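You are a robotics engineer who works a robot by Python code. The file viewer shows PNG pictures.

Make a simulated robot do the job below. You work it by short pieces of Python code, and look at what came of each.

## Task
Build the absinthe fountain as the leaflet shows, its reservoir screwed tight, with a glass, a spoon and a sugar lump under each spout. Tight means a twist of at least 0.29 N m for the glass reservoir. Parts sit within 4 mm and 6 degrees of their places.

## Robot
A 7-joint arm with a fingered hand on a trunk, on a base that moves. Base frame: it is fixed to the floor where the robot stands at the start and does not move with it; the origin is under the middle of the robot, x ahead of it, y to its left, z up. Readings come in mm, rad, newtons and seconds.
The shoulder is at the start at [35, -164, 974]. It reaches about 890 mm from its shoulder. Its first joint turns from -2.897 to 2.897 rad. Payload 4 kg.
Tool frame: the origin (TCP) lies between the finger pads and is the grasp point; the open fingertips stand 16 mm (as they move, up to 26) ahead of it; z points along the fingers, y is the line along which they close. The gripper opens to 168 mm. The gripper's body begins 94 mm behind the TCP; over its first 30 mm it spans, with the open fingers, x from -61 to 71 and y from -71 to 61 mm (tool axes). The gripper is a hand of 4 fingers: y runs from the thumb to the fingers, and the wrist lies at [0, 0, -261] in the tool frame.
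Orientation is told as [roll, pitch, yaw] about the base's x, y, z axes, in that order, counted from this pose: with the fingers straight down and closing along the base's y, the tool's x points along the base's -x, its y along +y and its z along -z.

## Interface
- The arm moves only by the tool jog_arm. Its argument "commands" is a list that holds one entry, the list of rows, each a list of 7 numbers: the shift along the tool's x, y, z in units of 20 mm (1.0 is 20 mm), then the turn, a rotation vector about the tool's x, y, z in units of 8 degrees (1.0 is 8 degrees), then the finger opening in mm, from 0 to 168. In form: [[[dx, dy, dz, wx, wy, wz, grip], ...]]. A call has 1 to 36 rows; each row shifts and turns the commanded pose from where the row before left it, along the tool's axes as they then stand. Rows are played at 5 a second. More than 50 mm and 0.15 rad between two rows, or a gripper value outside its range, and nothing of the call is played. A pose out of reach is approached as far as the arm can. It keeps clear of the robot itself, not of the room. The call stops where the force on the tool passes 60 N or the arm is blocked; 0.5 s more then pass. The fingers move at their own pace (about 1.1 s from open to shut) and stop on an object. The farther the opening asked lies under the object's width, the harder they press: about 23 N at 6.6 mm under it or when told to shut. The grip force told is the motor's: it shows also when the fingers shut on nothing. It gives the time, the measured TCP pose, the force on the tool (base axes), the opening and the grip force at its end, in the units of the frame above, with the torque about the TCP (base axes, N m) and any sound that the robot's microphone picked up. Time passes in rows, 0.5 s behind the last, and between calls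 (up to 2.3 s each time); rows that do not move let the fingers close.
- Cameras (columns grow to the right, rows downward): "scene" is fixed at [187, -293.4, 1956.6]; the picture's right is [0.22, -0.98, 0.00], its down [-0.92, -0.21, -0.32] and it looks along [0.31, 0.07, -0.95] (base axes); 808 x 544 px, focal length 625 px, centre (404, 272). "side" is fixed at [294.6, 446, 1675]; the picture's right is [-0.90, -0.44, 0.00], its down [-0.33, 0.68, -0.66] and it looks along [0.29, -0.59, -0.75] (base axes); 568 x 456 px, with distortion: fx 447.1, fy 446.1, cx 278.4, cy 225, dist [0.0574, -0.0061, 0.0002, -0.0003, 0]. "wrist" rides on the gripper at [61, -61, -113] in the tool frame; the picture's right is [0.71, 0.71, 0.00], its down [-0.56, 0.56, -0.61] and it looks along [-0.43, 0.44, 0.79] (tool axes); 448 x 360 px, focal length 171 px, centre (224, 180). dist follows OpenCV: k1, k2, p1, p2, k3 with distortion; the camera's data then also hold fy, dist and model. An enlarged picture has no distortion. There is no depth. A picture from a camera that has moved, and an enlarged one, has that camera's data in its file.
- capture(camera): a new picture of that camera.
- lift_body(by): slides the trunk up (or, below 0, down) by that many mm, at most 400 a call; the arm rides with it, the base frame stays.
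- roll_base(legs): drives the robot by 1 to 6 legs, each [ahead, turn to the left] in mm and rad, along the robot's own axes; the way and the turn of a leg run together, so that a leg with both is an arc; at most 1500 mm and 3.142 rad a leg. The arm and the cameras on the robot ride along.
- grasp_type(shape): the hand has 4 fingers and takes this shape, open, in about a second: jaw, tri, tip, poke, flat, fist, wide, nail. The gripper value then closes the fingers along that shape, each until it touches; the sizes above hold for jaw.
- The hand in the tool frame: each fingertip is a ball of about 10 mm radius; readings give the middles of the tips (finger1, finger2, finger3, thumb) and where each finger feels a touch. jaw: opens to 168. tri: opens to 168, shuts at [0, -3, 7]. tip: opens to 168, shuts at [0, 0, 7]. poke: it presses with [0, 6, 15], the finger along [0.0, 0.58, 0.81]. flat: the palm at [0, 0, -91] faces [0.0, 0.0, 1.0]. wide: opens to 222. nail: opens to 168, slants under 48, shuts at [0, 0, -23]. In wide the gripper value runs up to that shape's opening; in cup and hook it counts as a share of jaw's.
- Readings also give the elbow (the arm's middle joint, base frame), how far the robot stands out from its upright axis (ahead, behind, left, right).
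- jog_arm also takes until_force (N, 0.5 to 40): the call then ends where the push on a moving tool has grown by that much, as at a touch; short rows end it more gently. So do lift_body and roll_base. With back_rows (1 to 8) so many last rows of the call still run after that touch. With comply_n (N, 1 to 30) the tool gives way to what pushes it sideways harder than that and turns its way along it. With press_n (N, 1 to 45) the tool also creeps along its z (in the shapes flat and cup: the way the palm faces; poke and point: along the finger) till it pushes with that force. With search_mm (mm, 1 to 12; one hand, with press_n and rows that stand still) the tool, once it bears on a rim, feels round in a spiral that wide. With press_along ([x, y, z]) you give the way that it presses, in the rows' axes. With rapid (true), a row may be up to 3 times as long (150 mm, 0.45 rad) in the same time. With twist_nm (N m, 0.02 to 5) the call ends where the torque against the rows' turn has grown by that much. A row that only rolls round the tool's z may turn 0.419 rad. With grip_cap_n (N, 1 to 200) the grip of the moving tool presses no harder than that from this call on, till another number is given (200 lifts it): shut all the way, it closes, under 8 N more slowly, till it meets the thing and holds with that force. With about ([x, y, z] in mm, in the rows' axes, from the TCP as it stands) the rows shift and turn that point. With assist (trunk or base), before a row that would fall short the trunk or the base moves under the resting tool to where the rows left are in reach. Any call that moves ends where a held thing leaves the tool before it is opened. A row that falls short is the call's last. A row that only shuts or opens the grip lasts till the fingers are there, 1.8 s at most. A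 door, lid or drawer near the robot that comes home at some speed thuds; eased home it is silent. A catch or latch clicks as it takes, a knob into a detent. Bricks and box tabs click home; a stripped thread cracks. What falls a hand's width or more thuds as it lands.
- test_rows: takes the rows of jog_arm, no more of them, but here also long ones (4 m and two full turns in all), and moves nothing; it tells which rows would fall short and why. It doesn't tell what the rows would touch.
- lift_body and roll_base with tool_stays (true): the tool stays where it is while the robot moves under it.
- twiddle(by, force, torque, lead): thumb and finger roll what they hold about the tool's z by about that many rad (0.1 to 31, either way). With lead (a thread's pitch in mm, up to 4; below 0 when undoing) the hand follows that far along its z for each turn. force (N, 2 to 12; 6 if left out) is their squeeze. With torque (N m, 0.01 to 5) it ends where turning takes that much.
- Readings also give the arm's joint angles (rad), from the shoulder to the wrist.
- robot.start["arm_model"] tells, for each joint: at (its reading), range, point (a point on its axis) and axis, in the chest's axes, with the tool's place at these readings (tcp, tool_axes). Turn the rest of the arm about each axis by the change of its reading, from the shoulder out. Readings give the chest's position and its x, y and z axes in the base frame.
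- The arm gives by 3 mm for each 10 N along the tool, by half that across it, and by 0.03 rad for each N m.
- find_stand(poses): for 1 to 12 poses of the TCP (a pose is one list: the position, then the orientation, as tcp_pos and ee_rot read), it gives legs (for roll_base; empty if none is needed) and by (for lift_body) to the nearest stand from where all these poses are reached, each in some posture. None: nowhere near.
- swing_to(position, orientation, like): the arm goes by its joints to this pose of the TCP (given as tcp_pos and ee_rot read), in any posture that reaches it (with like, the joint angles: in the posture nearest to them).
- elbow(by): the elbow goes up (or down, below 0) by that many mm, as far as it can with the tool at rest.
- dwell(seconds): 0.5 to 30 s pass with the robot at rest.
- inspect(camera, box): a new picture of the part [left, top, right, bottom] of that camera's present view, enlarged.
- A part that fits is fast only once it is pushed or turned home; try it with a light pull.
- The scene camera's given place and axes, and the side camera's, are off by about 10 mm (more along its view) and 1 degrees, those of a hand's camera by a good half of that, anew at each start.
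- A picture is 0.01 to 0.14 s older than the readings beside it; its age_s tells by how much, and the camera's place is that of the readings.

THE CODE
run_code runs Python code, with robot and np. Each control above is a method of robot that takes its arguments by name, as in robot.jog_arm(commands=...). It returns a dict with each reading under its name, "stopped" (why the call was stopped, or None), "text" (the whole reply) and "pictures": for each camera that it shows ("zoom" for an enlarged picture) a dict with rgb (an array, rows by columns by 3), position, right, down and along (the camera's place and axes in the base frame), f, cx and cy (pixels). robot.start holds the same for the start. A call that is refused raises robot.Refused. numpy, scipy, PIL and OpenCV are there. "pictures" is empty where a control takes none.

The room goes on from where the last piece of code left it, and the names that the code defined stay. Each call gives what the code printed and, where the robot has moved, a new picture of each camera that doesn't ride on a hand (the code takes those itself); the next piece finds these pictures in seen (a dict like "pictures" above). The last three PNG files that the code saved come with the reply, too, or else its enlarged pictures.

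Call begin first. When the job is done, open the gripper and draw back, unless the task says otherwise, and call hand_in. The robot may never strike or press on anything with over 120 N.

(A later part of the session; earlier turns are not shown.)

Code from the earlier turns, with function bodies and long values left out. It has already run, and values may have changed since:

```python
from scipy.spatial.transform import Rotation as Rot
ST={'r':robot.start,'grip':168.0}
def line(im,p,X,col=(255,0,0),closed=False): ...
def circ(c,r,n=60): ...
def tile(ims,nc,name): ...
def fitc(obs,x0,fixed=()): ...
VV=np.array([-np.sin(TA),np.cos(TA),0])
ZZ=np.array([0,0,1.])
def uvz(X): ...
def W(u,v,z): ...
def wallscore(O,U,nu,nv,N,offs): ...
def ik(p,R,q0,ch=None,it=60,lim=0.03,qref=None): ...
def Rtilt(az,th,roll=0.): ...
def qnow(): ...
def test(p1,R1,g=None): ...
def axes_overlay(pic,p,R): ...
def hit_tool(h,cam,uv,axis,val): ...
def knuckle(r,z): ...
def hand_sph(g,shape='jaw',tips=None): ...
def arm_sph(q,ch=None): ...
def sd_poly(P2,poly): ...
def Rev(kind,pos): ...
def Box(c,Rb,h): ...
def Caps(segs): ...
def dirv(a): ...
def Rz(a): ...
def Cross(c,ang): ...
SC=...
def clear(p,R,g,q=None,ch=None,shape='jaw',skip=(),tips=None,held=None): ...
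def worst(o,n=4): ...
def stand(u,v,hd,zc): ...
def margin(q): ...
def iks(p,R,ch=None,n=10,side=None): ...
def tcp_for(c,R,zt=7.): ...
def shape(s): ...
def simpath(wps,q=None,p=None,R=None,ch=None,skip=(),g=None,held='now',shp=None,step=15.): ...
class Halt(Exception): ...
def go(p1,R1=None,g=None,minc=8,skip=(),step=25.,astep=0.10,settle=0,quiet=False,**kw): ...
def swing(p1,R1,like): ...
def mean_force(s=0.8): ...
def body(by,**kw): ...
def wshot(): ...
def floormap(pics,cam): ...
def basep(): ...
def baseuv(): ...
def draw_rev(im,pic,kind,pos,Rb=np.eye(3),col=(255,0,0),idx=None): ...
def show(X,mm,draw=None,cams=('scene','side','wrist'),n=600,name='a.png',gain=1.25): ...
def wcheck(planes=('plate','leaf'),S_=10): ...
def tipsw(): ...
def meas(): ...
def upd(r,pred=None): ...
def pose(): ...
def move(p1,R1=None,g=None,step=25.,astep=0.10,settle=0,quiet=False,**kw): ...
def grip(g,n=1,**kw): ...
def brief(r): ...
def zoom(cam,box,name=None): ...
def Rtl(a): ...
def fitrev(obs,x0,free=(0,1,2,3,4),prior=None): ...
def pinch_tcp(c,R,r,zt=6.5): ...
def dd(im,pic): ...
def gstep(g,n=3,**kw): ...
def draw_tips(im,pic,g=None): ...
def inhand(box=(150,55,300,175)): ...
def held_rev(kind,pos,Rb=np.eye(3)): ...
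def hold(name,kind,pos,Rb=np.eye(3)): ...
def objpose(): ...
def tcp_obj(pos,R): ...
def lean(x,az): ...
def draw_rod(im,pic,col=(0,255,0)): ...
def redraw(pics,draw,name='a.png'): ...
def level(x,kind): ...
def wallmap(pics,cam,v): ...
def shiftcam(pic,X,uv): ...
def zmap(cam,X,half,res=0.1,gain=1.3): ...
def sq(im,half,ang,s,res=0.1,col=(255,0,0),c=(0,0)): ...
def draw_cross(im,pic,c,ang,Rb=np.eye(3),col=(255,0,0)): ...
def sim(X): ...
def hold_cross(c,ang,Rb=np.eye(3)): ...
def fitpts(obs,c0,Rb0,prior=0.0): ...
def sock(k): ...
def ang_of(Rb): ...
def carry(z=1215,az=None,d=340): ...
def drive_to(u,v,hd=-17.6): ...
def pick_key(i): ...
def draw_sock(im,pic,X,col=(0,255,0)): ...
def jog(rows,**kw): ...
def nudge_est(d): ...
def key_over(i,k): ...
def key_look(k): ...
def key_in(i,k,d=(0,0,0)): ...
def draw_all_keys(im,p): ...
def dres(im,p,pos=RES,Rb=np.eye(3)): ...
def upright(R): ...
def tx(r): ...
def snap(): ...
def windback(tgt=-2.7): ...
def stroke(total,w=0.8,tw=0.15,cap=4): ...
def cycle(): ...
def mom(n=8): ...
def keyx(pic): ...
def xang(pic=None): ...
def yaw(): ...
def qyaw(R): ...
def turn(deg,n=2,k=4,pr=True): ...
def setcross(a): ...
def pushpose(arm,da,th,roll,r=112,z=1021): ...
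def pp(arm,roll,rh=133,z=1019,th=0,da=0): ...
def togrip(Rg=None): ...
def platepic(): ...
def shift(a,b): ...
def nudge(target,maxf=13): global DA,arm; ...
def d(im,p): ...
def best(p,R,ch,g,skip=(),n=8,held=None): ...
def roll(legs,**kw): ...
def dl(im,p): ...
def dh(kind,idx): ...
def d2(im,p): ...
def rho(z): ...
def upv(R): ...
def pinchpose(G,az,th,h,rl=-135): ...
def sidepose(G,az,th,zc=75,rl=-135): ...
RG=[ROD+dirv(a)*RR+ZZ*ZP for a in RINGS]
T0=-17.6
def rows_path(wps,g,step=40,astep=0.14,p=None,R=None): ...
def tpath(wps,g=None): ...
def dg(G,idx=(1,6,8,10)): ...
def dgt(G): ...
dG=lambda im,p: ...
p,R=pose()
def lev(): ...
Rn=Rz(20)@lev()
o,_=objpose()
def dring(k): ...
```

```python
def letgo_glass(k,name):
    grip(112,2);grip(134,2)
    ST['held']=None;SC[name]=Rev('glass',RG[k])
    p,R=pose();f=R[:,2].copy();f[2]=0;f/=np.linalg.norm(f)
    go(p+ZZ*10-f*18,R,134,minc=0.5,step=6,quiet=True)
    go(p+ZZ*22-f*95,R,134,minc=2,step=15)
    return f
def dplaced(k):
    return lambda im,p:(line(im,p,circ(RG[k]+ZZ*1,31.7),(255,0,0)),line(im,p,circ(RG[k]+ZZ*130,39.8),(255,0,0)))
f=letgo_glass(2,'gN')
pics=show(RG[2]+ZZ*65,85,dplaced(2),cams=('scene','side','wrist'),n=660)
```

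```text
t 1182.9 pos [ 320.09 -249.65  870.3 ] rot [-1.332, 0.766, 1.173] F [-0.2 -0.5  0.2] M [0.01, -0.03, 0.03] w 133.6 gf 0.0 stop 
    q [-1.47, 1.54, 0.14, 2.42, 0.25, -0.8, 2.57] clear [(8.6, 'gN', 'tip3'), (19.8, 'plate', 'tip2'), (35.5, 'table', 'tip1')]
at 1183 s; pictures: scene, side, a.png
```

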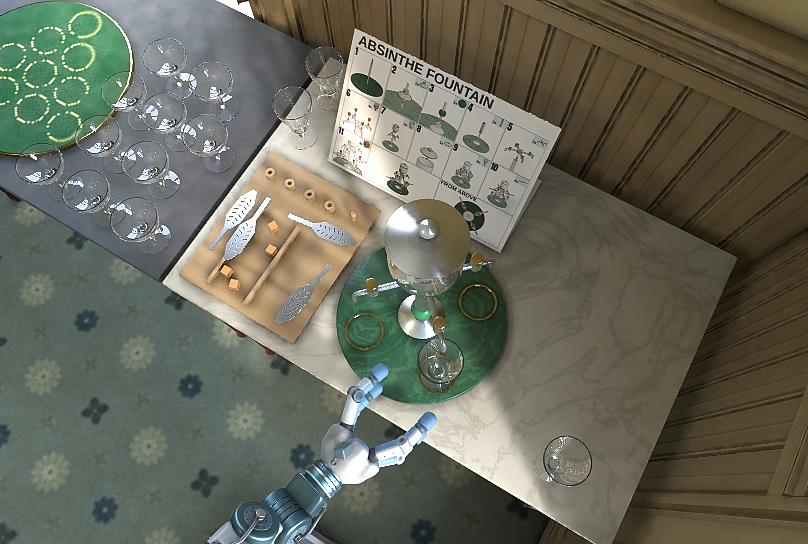

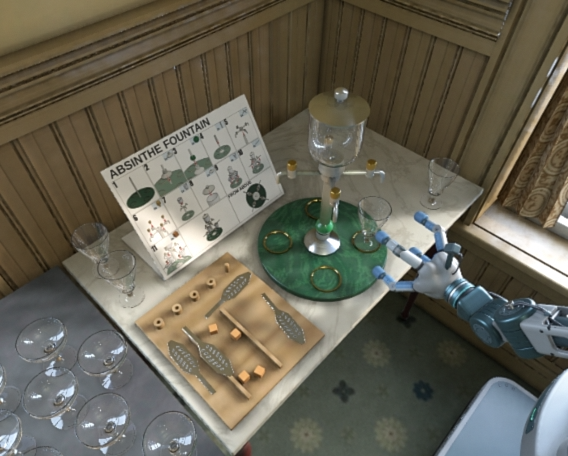

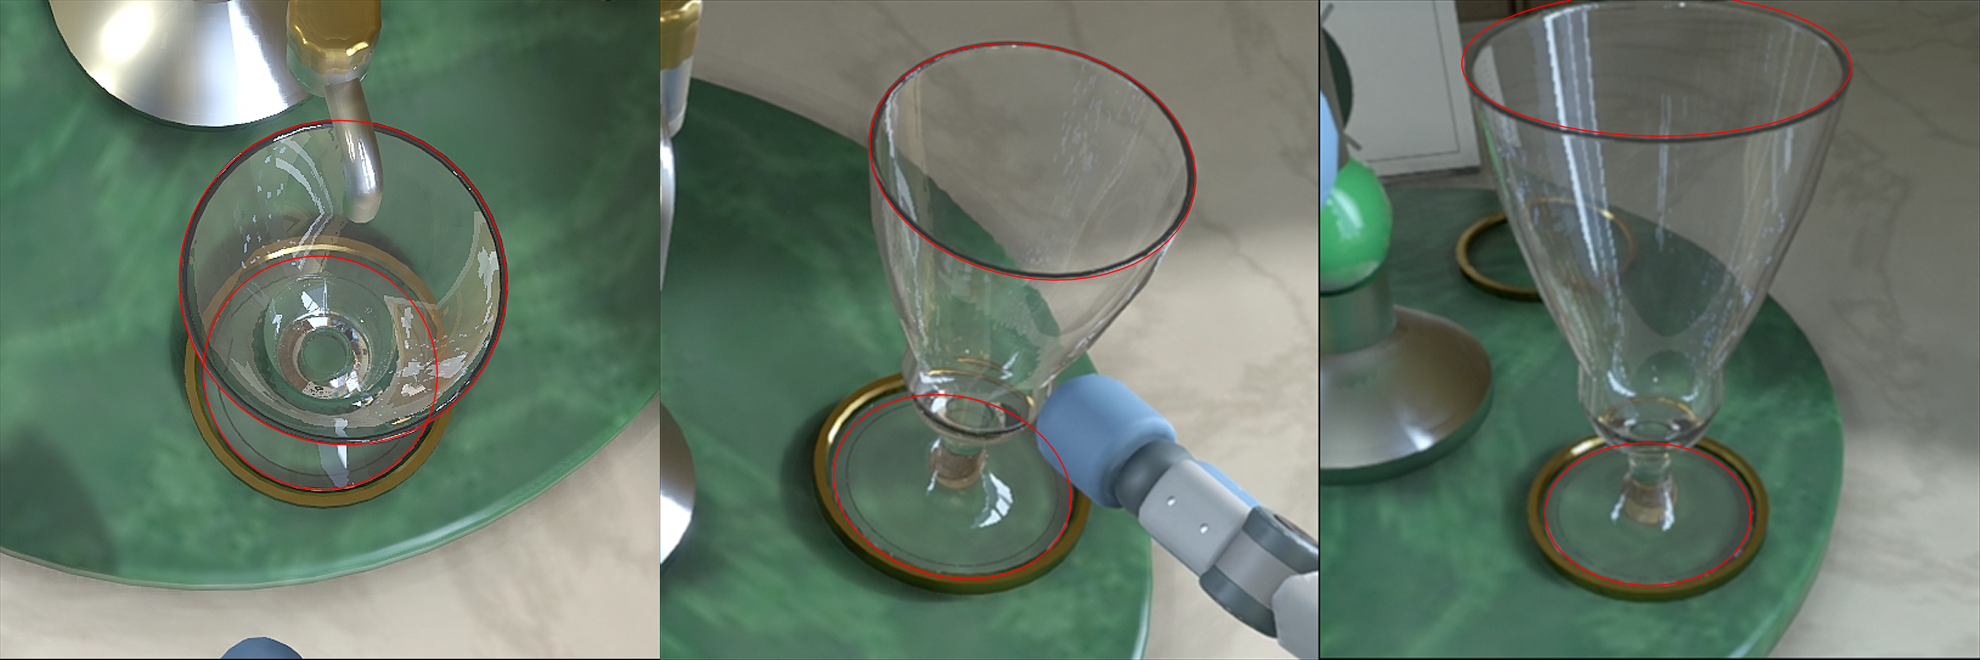

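```python
G2=SC['g2'].pos;AZ=-15+T0
pg,Rg=sidepose(G2,AZ,80,73)
p,R=pose()
go(p-f*15+ZZ*10,R,138,minc=10,quiet=True)
go(pg-dirv(AZ)*100+ZZ*30,Rg,138,minc=10)
go(pg-dirv(AZ)*40+ZZ*22,Rg,138,minc=5,step=15)
pics=show(G2+ZZ*75,100,dgt(G2),cams=('scene','side','wrist'),n=660)
```

```text
t 1186.9 pos [ 203.07 -482.98  866.05] rot [-1.321, 0.77, 1.18] F [-0.5  0.   0.6] M [-0.04, 0.03, 0.0] w 137.6 gf 0.1 stop 
    q [-1.08, 2.35, 0.45, 2.11, -1.09, -0.35, 1.5] clear [(38.9, 'table', 'tip2'), (39.6, 'plate', 'tip2'), (44.0, 'gN', 'tip3')]
t 1188.3 pos [ 253.63 -515.57  856.1 ] rot [-1.321, 0.769, 1.181] F [-0.7 -0.1  0.2] M [0.0, 0.0, -0.02] w 137.6 gf 0.0 stop 
    q [-0.86, 2.03, 0.49, 2.08, -1.02, -0.42, 1.54] clear [(19.9, 'g2', 'tip3'), (29.9, 'table', 'tip1'), (100.1, 'sill', 'tip0')]
at 1188 s; pictures: scene, side, a.png
```

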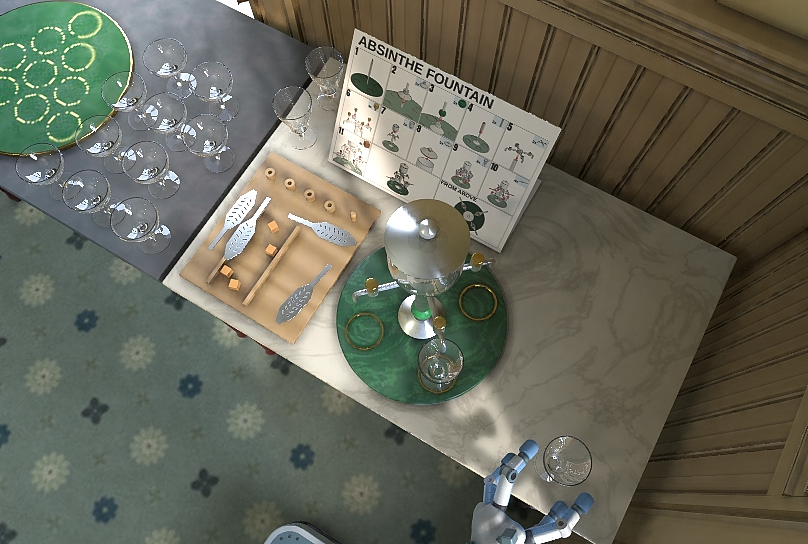

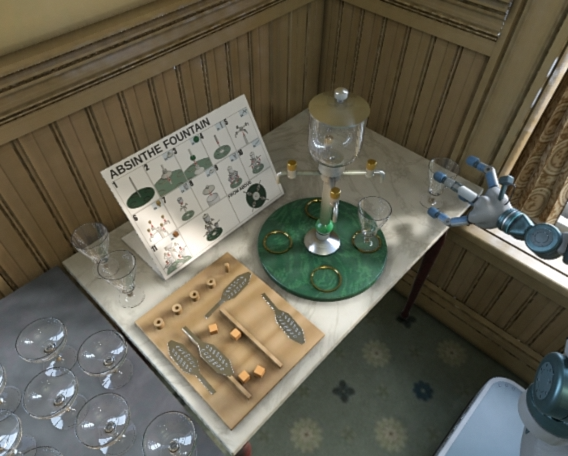

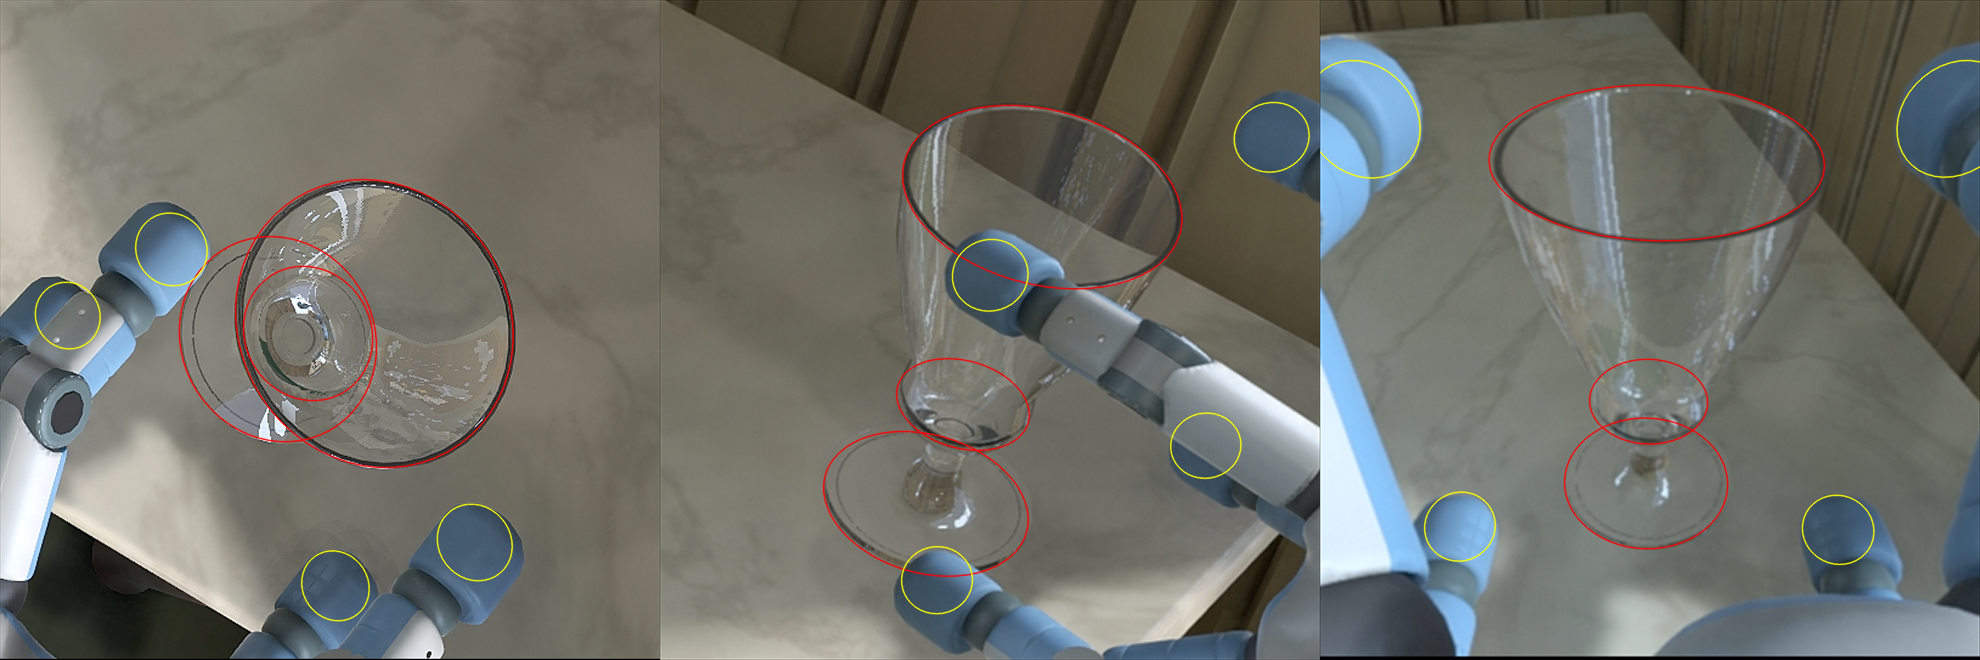

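```python
def pick_glass(G,AZ,name,th=80):
    pg,Rg=sidepose(G,AZ,th,73)
    SC[name]=Rev('glass',G)
    go(pg+ZZ*22,Rg,138,minc=1,step=8,quiet=True)
    r=go(pg,Rg,134,minc=0.5,step=5,until_force=3,quiet=True)
    if r['stopped']: raise Halt('touch')
    grip(120,3);grip(0,4,grip_cap_n=6);r=gstep(0,4)
    if r.get('touch') is None or any(t is None for t in r['touch']): r=gstep(0,3)
    hold(name,'glass',G)
    p,R=pose();r=move(p+ZZ*14,R,0,step=3);print(mean_force())
G2=G2+dirv(AZ-90)*0.6
pick_glass(G2,AZ,'g2')
pics=show(objpose()[0]+ZZ*65,95,dG,cams=('scene','side','wrist'),n=660)
R=lev()
Ra=Rz(25)@R;Rb_=Rz(15+50)@R
wps=[(tcp_obj(W(-60,-300,802),Ra),Ra),(tcp_obj(W(30,-200,802),Rz(55)@R),Rz(55)@R),(tcp_obj(RG[3]+ZZ*24,Rb_),Rb_),(tcp_obj(RG[3]+ZZ*3,Rb_),Rb_)]
q,e,mn=simpath(wps);print(q.round(2),e,worst(mn,5));print(tpath(wps))
```

```text
0 w 84.7 gf 5.6 F [-0.3, 0.0, -0.3] tips [[59.1, -0.4, 6.6], [0.0, 37.1, 7.3], [-34.7, 0.6, 5.3], [-0.4, -59.8, 7.2]] touch [[58.0, -6.0, -4.3], [-3.4, 30.7, 8.5], [-29.4, 4.0, 8.5], [6.0, -57.4, 0.7]]
t 1197.1 pos [ 286.22 -538.08  847.6 ] rot [-1.33, 0.767, 1.166] F [ 0.6  0.2 -1.4] M [0.0, 0.03, 0.0] w 84.7 gf 5.8 stop 
(array([ 0. ,  0.3, -1.3]), array([ 0.02,  0.03, -0.03]))
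[-0.1   0.63  1.15  0.82 -1.35  0.1   1.97] 0.0004899093315007209 [(2.8, 'plate', 'held'), (17.7, 'sill', 'j5'), (18.2, 'table', 'held'), (34.3, 'foot', 'tip2'), (38.6, 'gN', 'prox3')]
('every row is in reach', 6)
at 1198 s; pictures: scene, side, a.png
```

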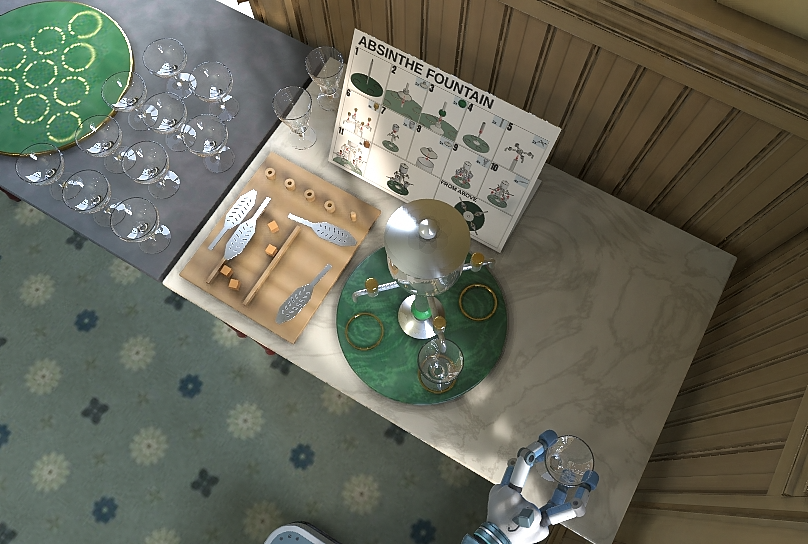

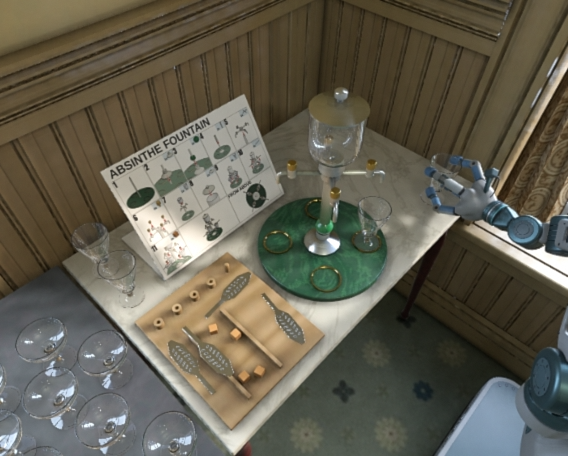

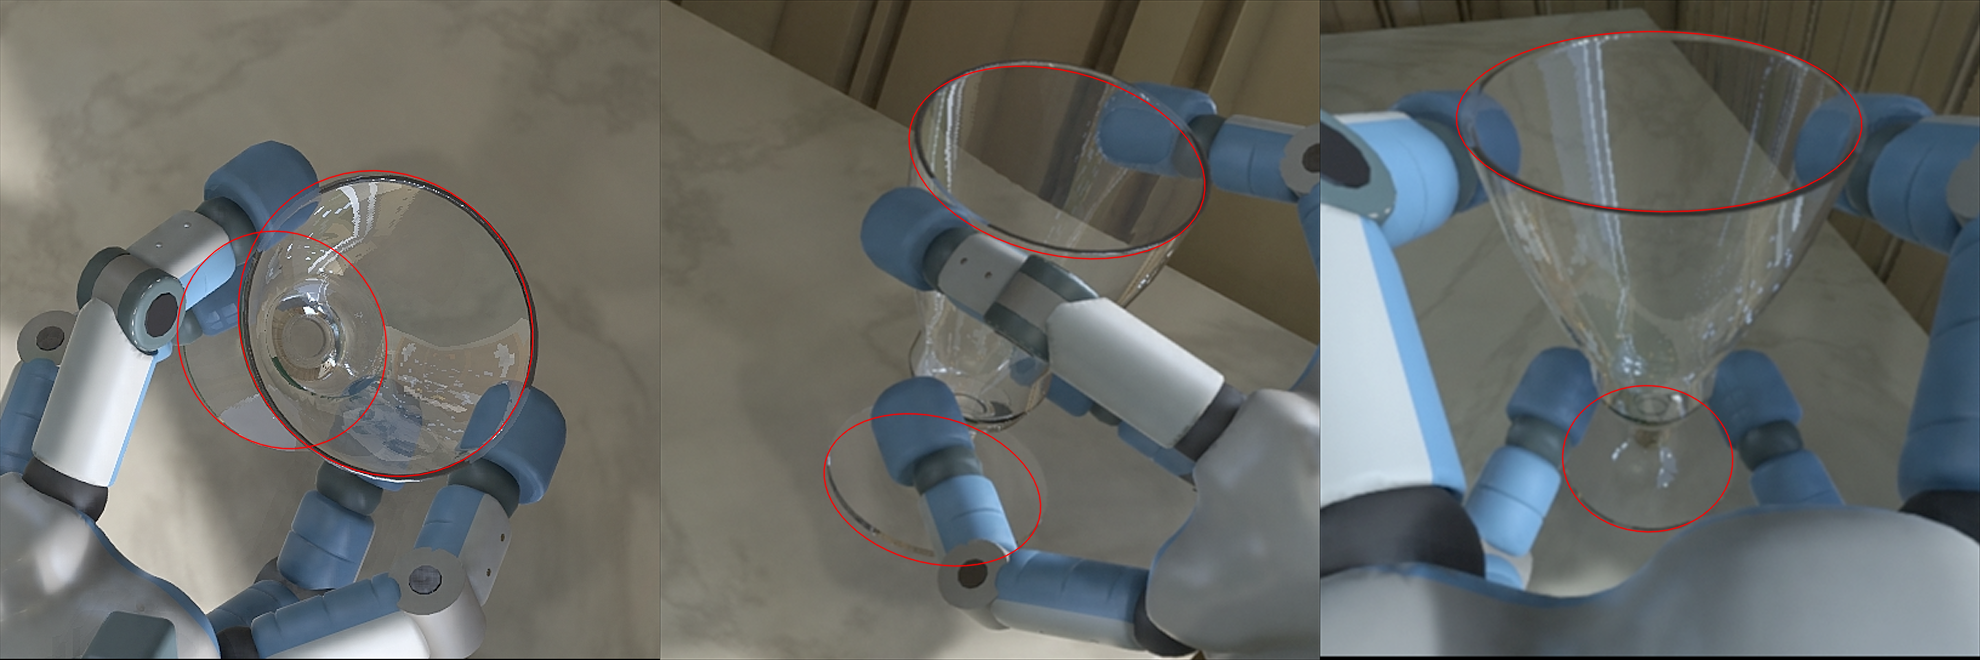

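```python
R=lev()
Ra=Rz(18)@R;Rm_=Rz(45)@R;Rb_=Rz(15+48)@R
o,_=objpose()
wps=[(tcp_obj(np.r_[o[:2],800],R),R),(tcp_obj(W(-40,-275,802),Ra),Ra),(tcp_obj(W(40,-190,802),Rm_),Rm_),(tcp_obj(RG[3]+ZZ*24,Rb_),Rb_)]
q,e,mn=simpath(wps);print(q.round(2),e,worst(mn,5));print(tpath(wps))
for w,Rw in wps: go(w,Rw,0,minc=10,step=12,astep=0.05)
go(tcp_obj(RG[3]+ZZ*8,Rb_),Rb_,0,minc=3,step=5)
pics=show(RG[3]+ZZ*5,55,dring(3),cams=('scene','side','wrist'),n=660)
```

```text
[-0.16  0.7   1.07  0.88 -1.33  0.09  1.98] 0.00011650454036821841 [(23.8, 'plate', 'held'), (26.7, 'table', 'held'), (36.1, 'gN', 'palm'), (41.5, 'foot', 'held'), (46.1, 'ball', 'tip2')]
('every row is in reach', 4)
t 1199.1 pos [ 286.79 -537.13  874.04] rot [-1.327, 0.766, 1.166] F [-0.3 -0.1 -2.1] M [-0.01, 0.01, 0.0] w 84.8 gf 6.1 stop 
    q [-0.77, 1.85, 0.46, 2.0, -0.91, -0.42, 1.69] clear [(26.7, 'table', 'held'), (102.2, 'sill', 'knuckle0'), (138.9, 'wallR', 'knuckle0')]
t 1201.4 pos [ 379.16 -499.93  875.44] rot [-1.322, 0.771, 1.484] F [-0.1  0.6 -1.3] M [0.0, 0.0, -0.01] w 83.4 gf 6.0 stop 
    q [-0.67, 1.63, 0.59, 1.77, -1.04, -0.25, 1.68] clear [(40.7, 'table', 'held'), (83.4, 'plate', 'held'), (95.0, 'gN', 'knuckle3')]
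t 1204.0 pos [ 481.62 -445.8   875.41] rot [-1.33, 0.77, 1.953] F [-0.1 -0.1 -1.3] M [0.01, 0.02, 0.01] w 83.3 gf 6.0 stop 
    q [-0.38, 1.18, 0.88, 1.26, -1.27, 0.01, 1.8] clear [(25.8, 'plate', 'held'), (41.8, 'table', 'held'), (56.3, 'gN', 'knuckle3')]
t 1206.5 pos [ 554.52 -356.74  873.12] rot [-1.321, 0.77, 2.273] F [-0.1  0.1 -2. ] M [-0.02, 0.03, 0.05] w 83.1 gf 6.4 stop 
    q [-0.14, 0.68, 1.06, 0.91, -1.33, 0.09, 1.97] clear [(23.8, 'plate', 'held'), (36.1, 'gN', 'palm'), (40.0, 'table', 'held')]
t 1207.9 pos [ 554.64 -357.53  857.57] rot [-1.32, 0.769, 2.272] F [ 0.4 -0.6 -2.1] M [-0.02, 0.01, 0.03] w 83.0 gf 5.9 stop 
    q [-0.16, 0.7, 1.1, 0.89, -1.33, 0.09, 1.95] clear [(7.8, 'plate', 'held'), (24.0, 'table', 'held'), (36.7, 'gN', 'palm')]
at 1208 s; pictures: scene, side, a.png
```

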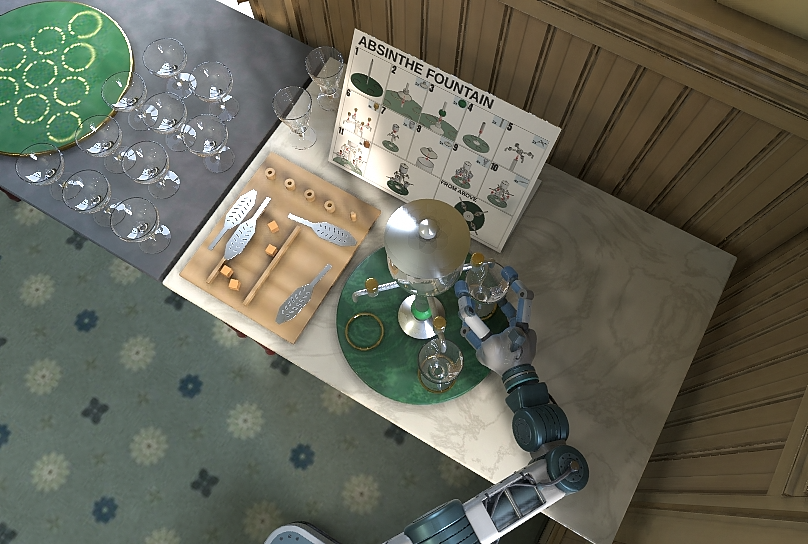

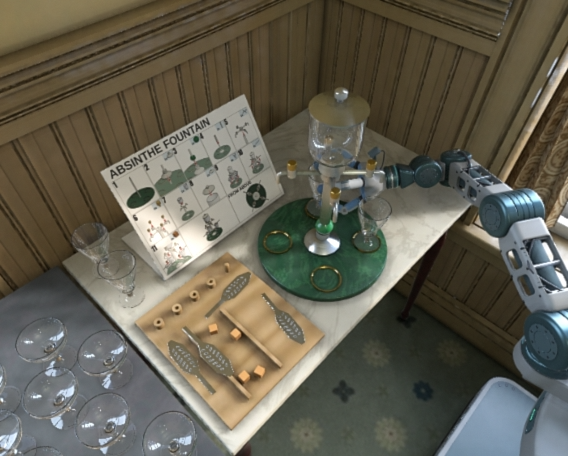

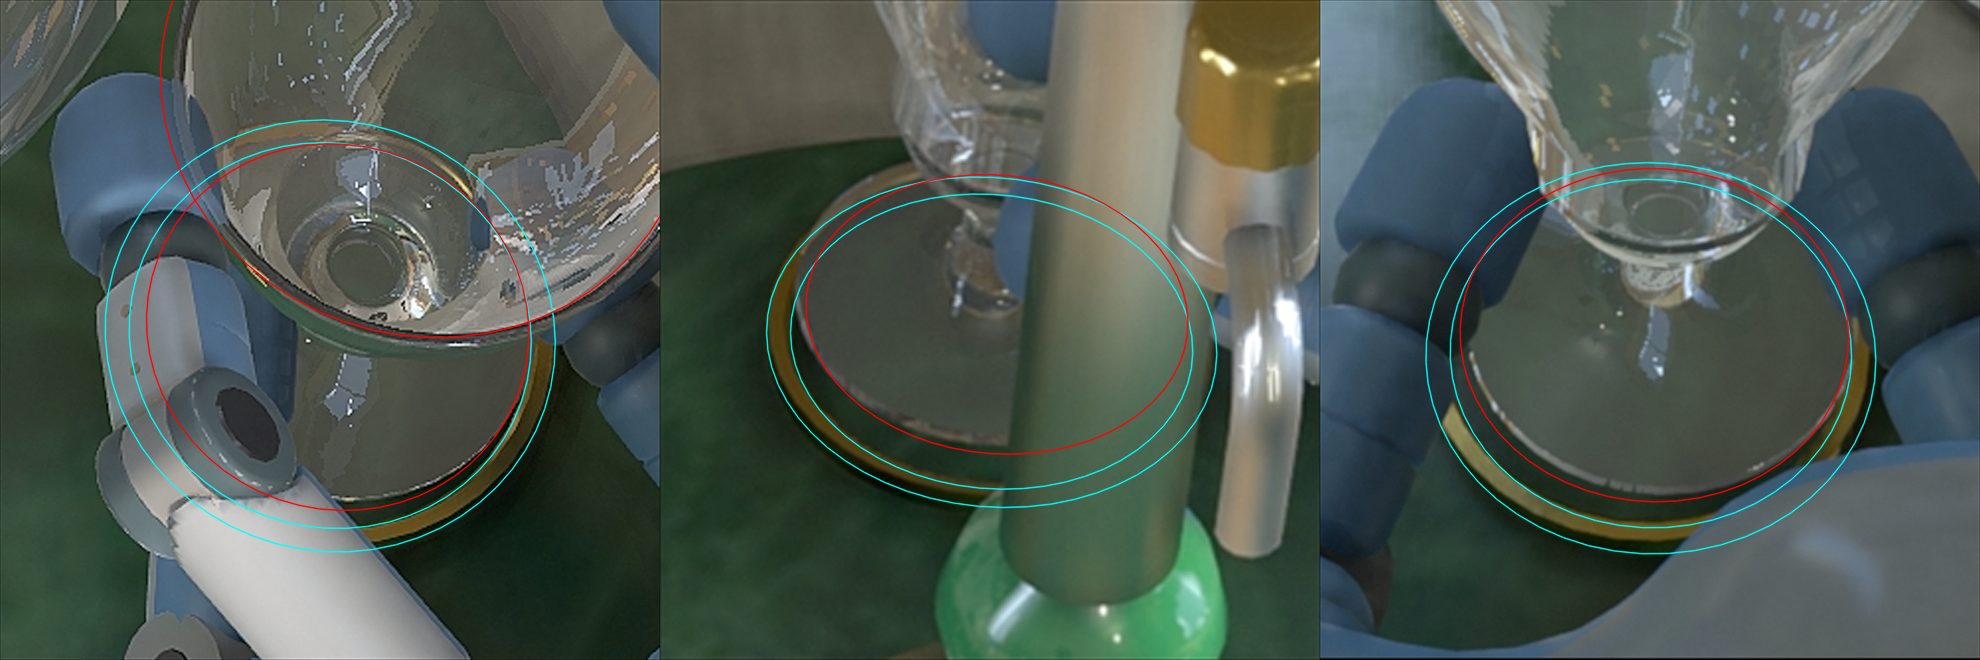

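```python
o,Ro=objpose()
obs=[(pics[0],31.7,1.5,[(330,500),(400,493),(460,473),(505,433),(525,385)]),
     (pics[0],39.8,129.5,[(172,60),(185,150),(230,243),(300,306),(400,343),(470,347),(560,326),(640,264)]),
     (pics[1],31.7,1,[(138,300),(150,245),(200,185),(250,162),(165,368),(230,417),(330,445)]),
     (pics[2],31.7,1,[(148,355),(183,425),(250,476),(330,495),(420,482),(500,428),(528,350)])]
x,e=fitrev(obs,np.r_[o,0,0]);print(x[:3]-o,np.degrees(x[3:]),e,x[:3]-RG[3])
xr,e=fitrev([(pics[2],37,2,[(122,420),(170,480),(250,527),(330,541),(545,400),(552,350)])],np.r_[RG[3],0,0],free=(0,1));print(xr[:3]-RG[3],e)
P2=show(o+ZZ*65,95,None,cams=('scene','side','wrist'),n=660,name=None);ims=[]
for b in P2:
    im=b['rgb'].copy();draw_rev(im,b,'glass',x[:3],Rtl(x[3:]),idx=(1,10));ims.append(im)
tile(ims,3,'a.png')
```

```text
[ 1.44 -0.69  1.56] [ 0.41 -1.12] 1.52 [ 1.24 -1.36  9.6 ]
[1.47 0.91 0.  ] 0.63
at 1208 s; pictures: a.png
```

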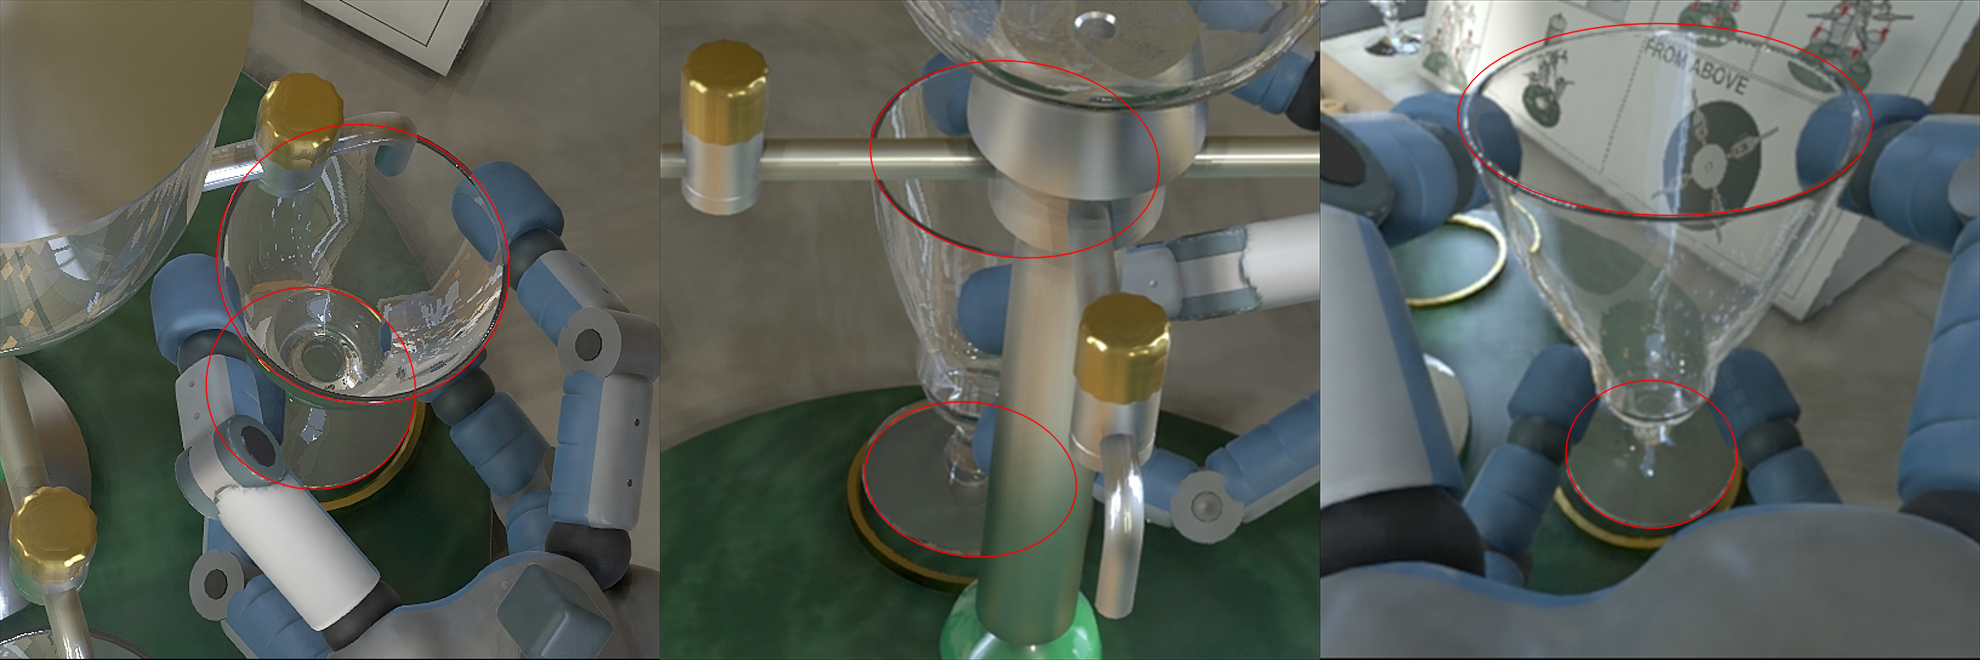

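```python
Rn=level(x,'glass')
r=move(tcp_obj(RG[3]+ZZ*5,Rn),Rn,0,step=2,settle=1)
pics=show(RG[3]+ZZ*5,55,dring(3),cams=('scene','side','wrist'),n=660)
```

```text
t 1209.2 pos [ 554.58 -355.67  853.4 ] rot [-1.304, 0.762, 2.284] F [-0.1  0.6 -1.9] M [0.01, 0.01, -0.05] w 83.5 gf 5.5 stop
at 1209 s; pictures: scene, side, a.png
```

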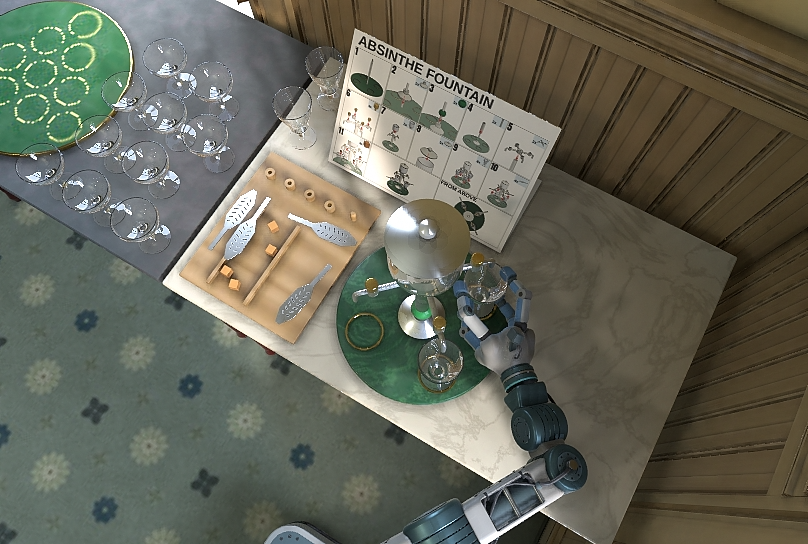

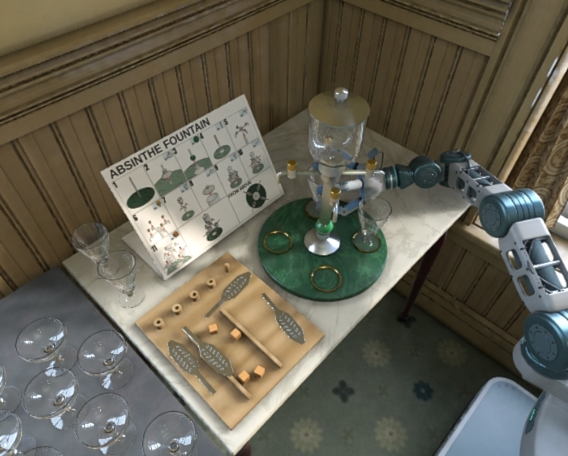

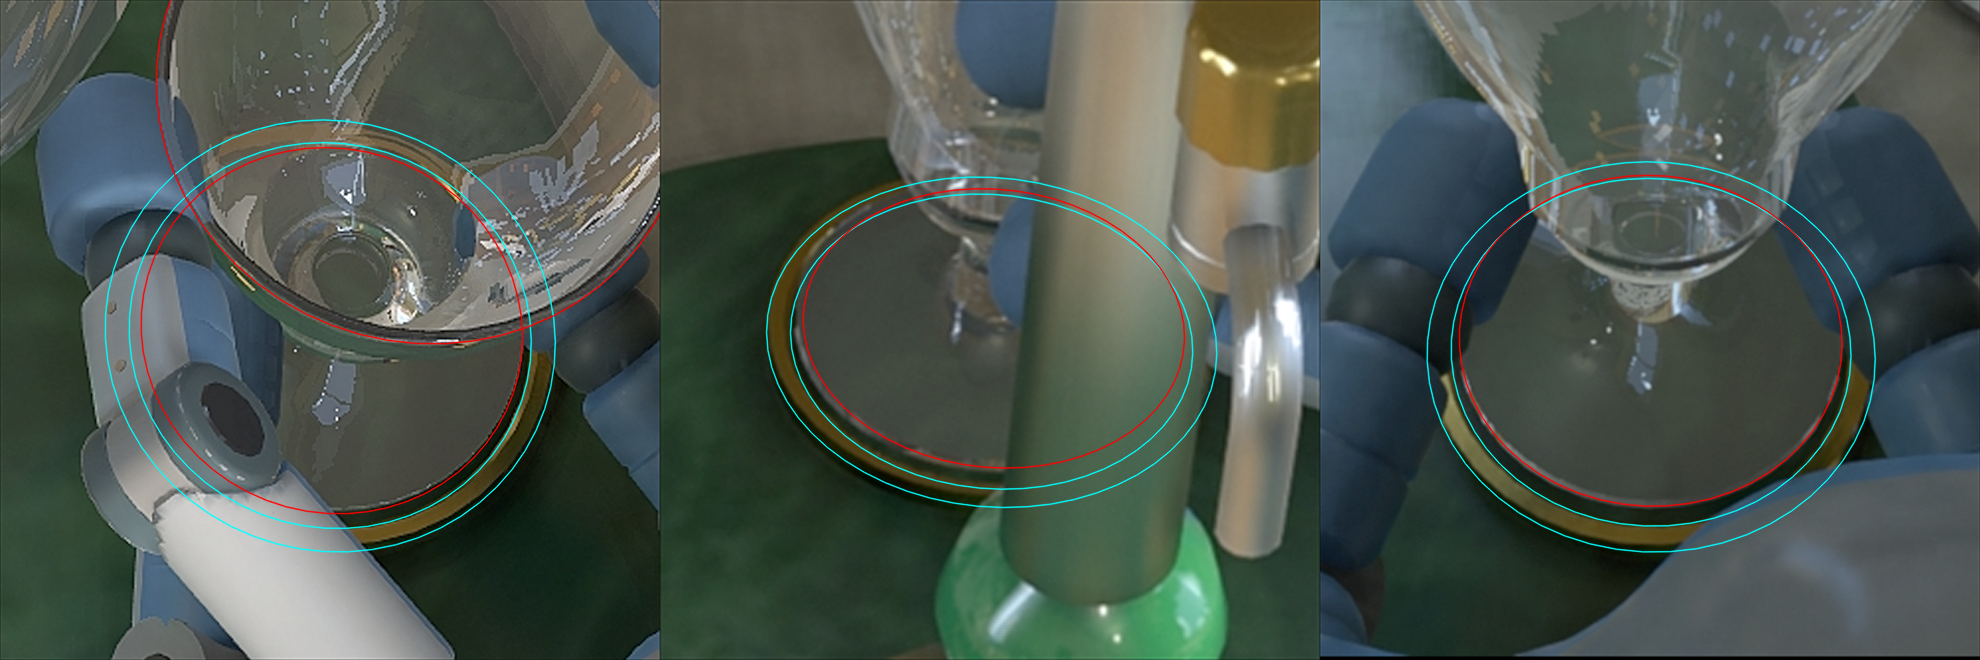

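```python
r=move(tcp_obj(RG[3]-ZZ*2.5,Rn),Rn,0,step=1.2,until_force=2.5)
print(objpose()[0]-RG[3],mean_force())
pics=show(RG[3]+ZZ*5,55,None,cams=('scene','side','wrist'),n=660,gain=1.6)
```

```text
t 1211.1 pos [ 554.8  -354.08  848.94] rot [-1.302, 0.766, 2.287] F [-0.4 -0.2  0.9] M [-0.05, 0.04, 0.0] w 83.4 gf 5.8 stop stopped in row 7: the force on the tool changed by as much a
[0.33 1.53 0.85] (array([ 0.3, -0.2,  0.3]), array([-0.05,  0.02,  0.03]))
at 1212 s; pictures: scene, side, a.png
```

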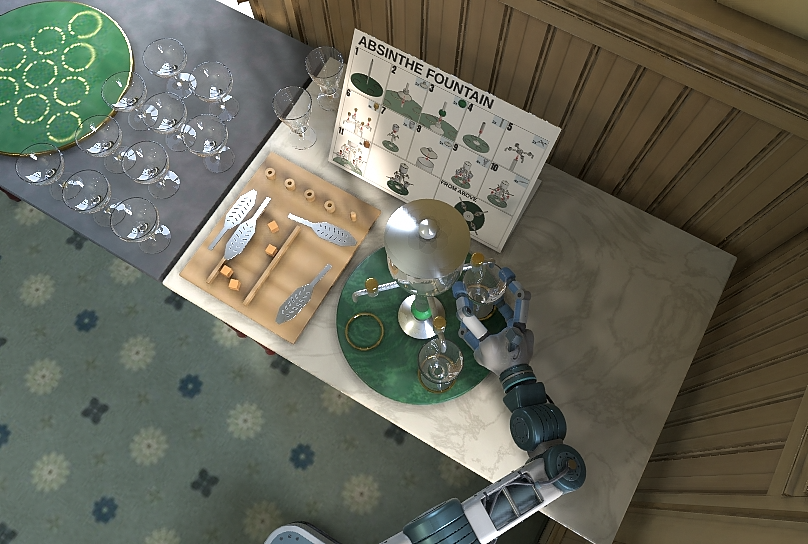

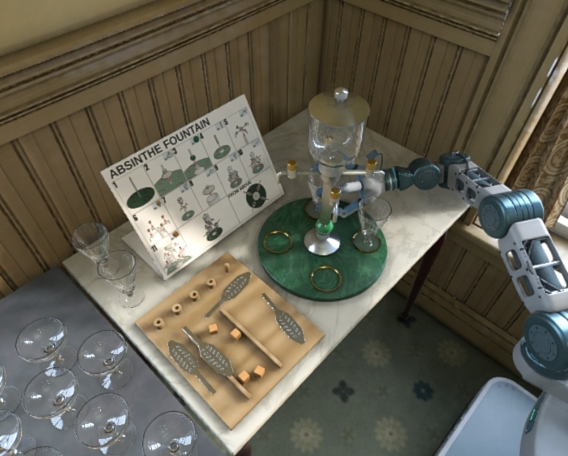

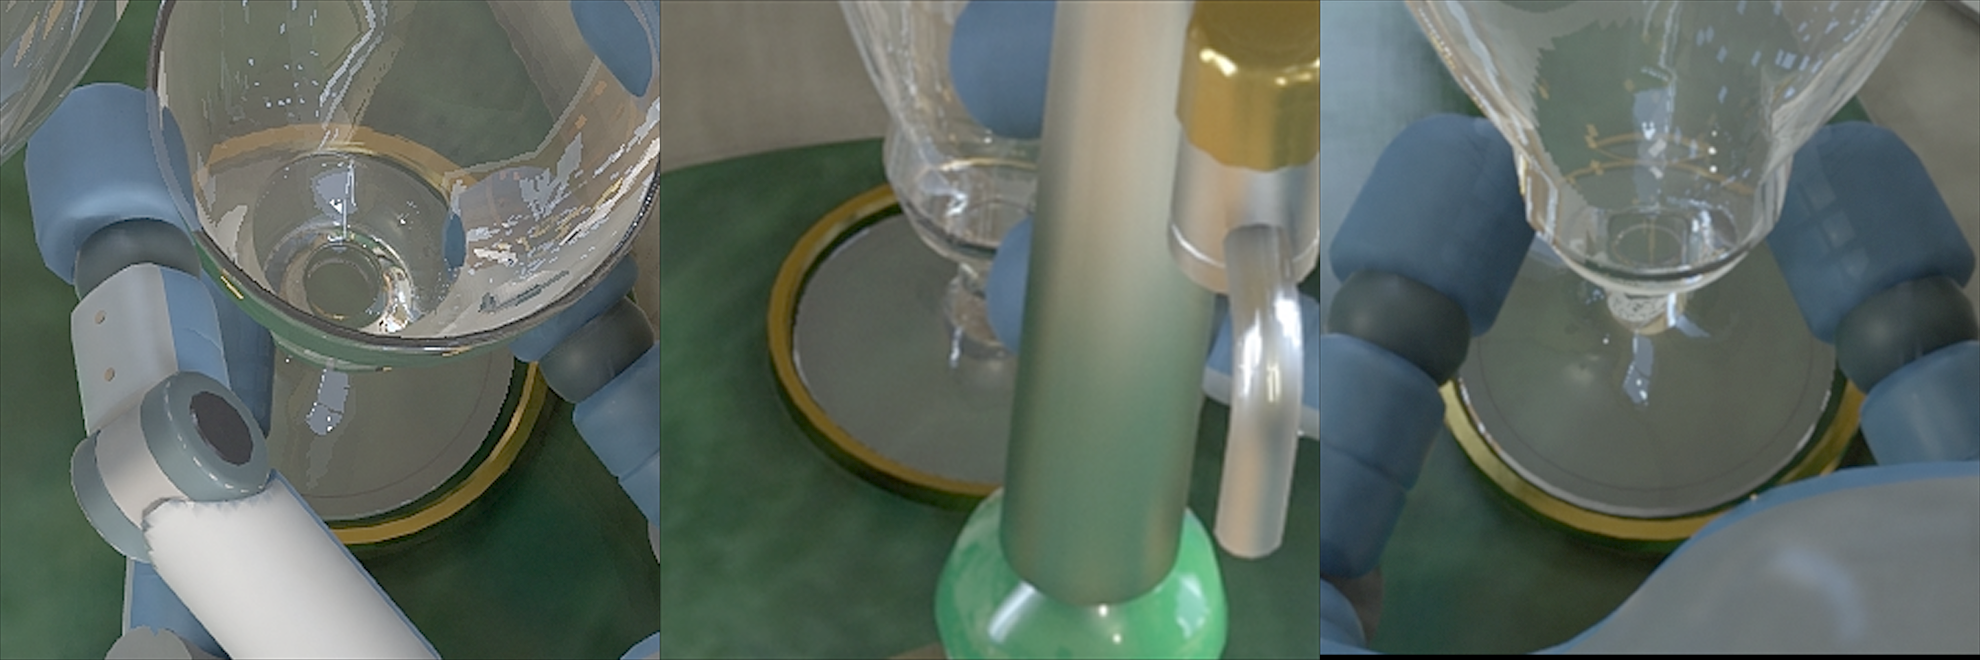

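```python
p,R=pose()
move(p+np.array([-0.1,-1.2,0]),R,0,step=0.6,quiet=True)
grip(112,2);grip(132,2)
ST['held']=None;SC['gR']=Rev('glass',RG[3])
p,R=pose();f=R[:,2].copy();f[2]=0;f/=np.linalg.norm(f)
R2=Rz(-12)@R
wps=[(p+ZZ*10-f*18,R),(p+ZZ*22-f*60,R),(p+ZZ*30-f*100-VV*15,R2)]
q,e,mn=simpath(wps,g=132);print(q.round(2),e,worst(mn,5));print(tpath(wps))
for w,Rw in wps: go(w,Rw,132,minc=0.5,step=8)
pics=show(RG[3]+ZZ*65,85,dplaced(3),cams=('scene','side','wrist'),n=660)
```

```text
[-0.36  1.18  0.86  1.28 -1.37  0.1   1.79] 0.000558976194067637 [(2.5, 'gR', 'tip3'), (13.3, 'plate', 'tip1'), (16.5, 'foot', 'tip2'), (24.1, 'gN', 'knuckle3'), (29.2, 'table', 'tip1')]
('every row is in reach', 3)
t 1216.3 pos [ 538.67 -366.27  858.62] rot [-1.305, 0.762, 2.284] F [ 0.4  0.  -0.8] M [0.0, -0.03, -0.01] w 131.8 gf 0.0 stop 
    q [-0.16, 0.74, 1.06, 0.94, -1.36, 0.11, 1.93] clear [(2.5, 'gR', 'tip3'), (13.3, 'plate', 'tip1'), (16.5, 'foot', 'tip2')]
t 1217.9 pos [ 502.01 -387.2   870.5 ] rot [-1.305, 0.764, 2.283] F [0.7 0.  1. ] M [-0.01, 0.01, 0.0] w 131.8 gf 0.0 stop 
    q [-0.15, 0.83, 1.01, 1.02, -1.44, 0.15, 1.9] clear [(8.5, 'gR', 'tip3'), (22.5, 'plate', 'tip2'), (24.2, 'gN', 'knuckle3')]
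t 1219.9 pos [ 463.01 -421.23  878.71] rot [-1.291, 0.758, 2.085] F [0.4 0.  0.8] M [-0.01, -0.02, -0.03] w 131.8 gf 0.1 stop 
    q [-0.39, 1.21, 0.89, 1.24, -1.37, 0.11, 1.8] clear [(28.1, 'gN', 'knuckle3'), (31.6, 'gR', 'tip3'), (32.4, 'plate', 'tip2')]
at 1220 s; pictures: scene, side, a.png
```

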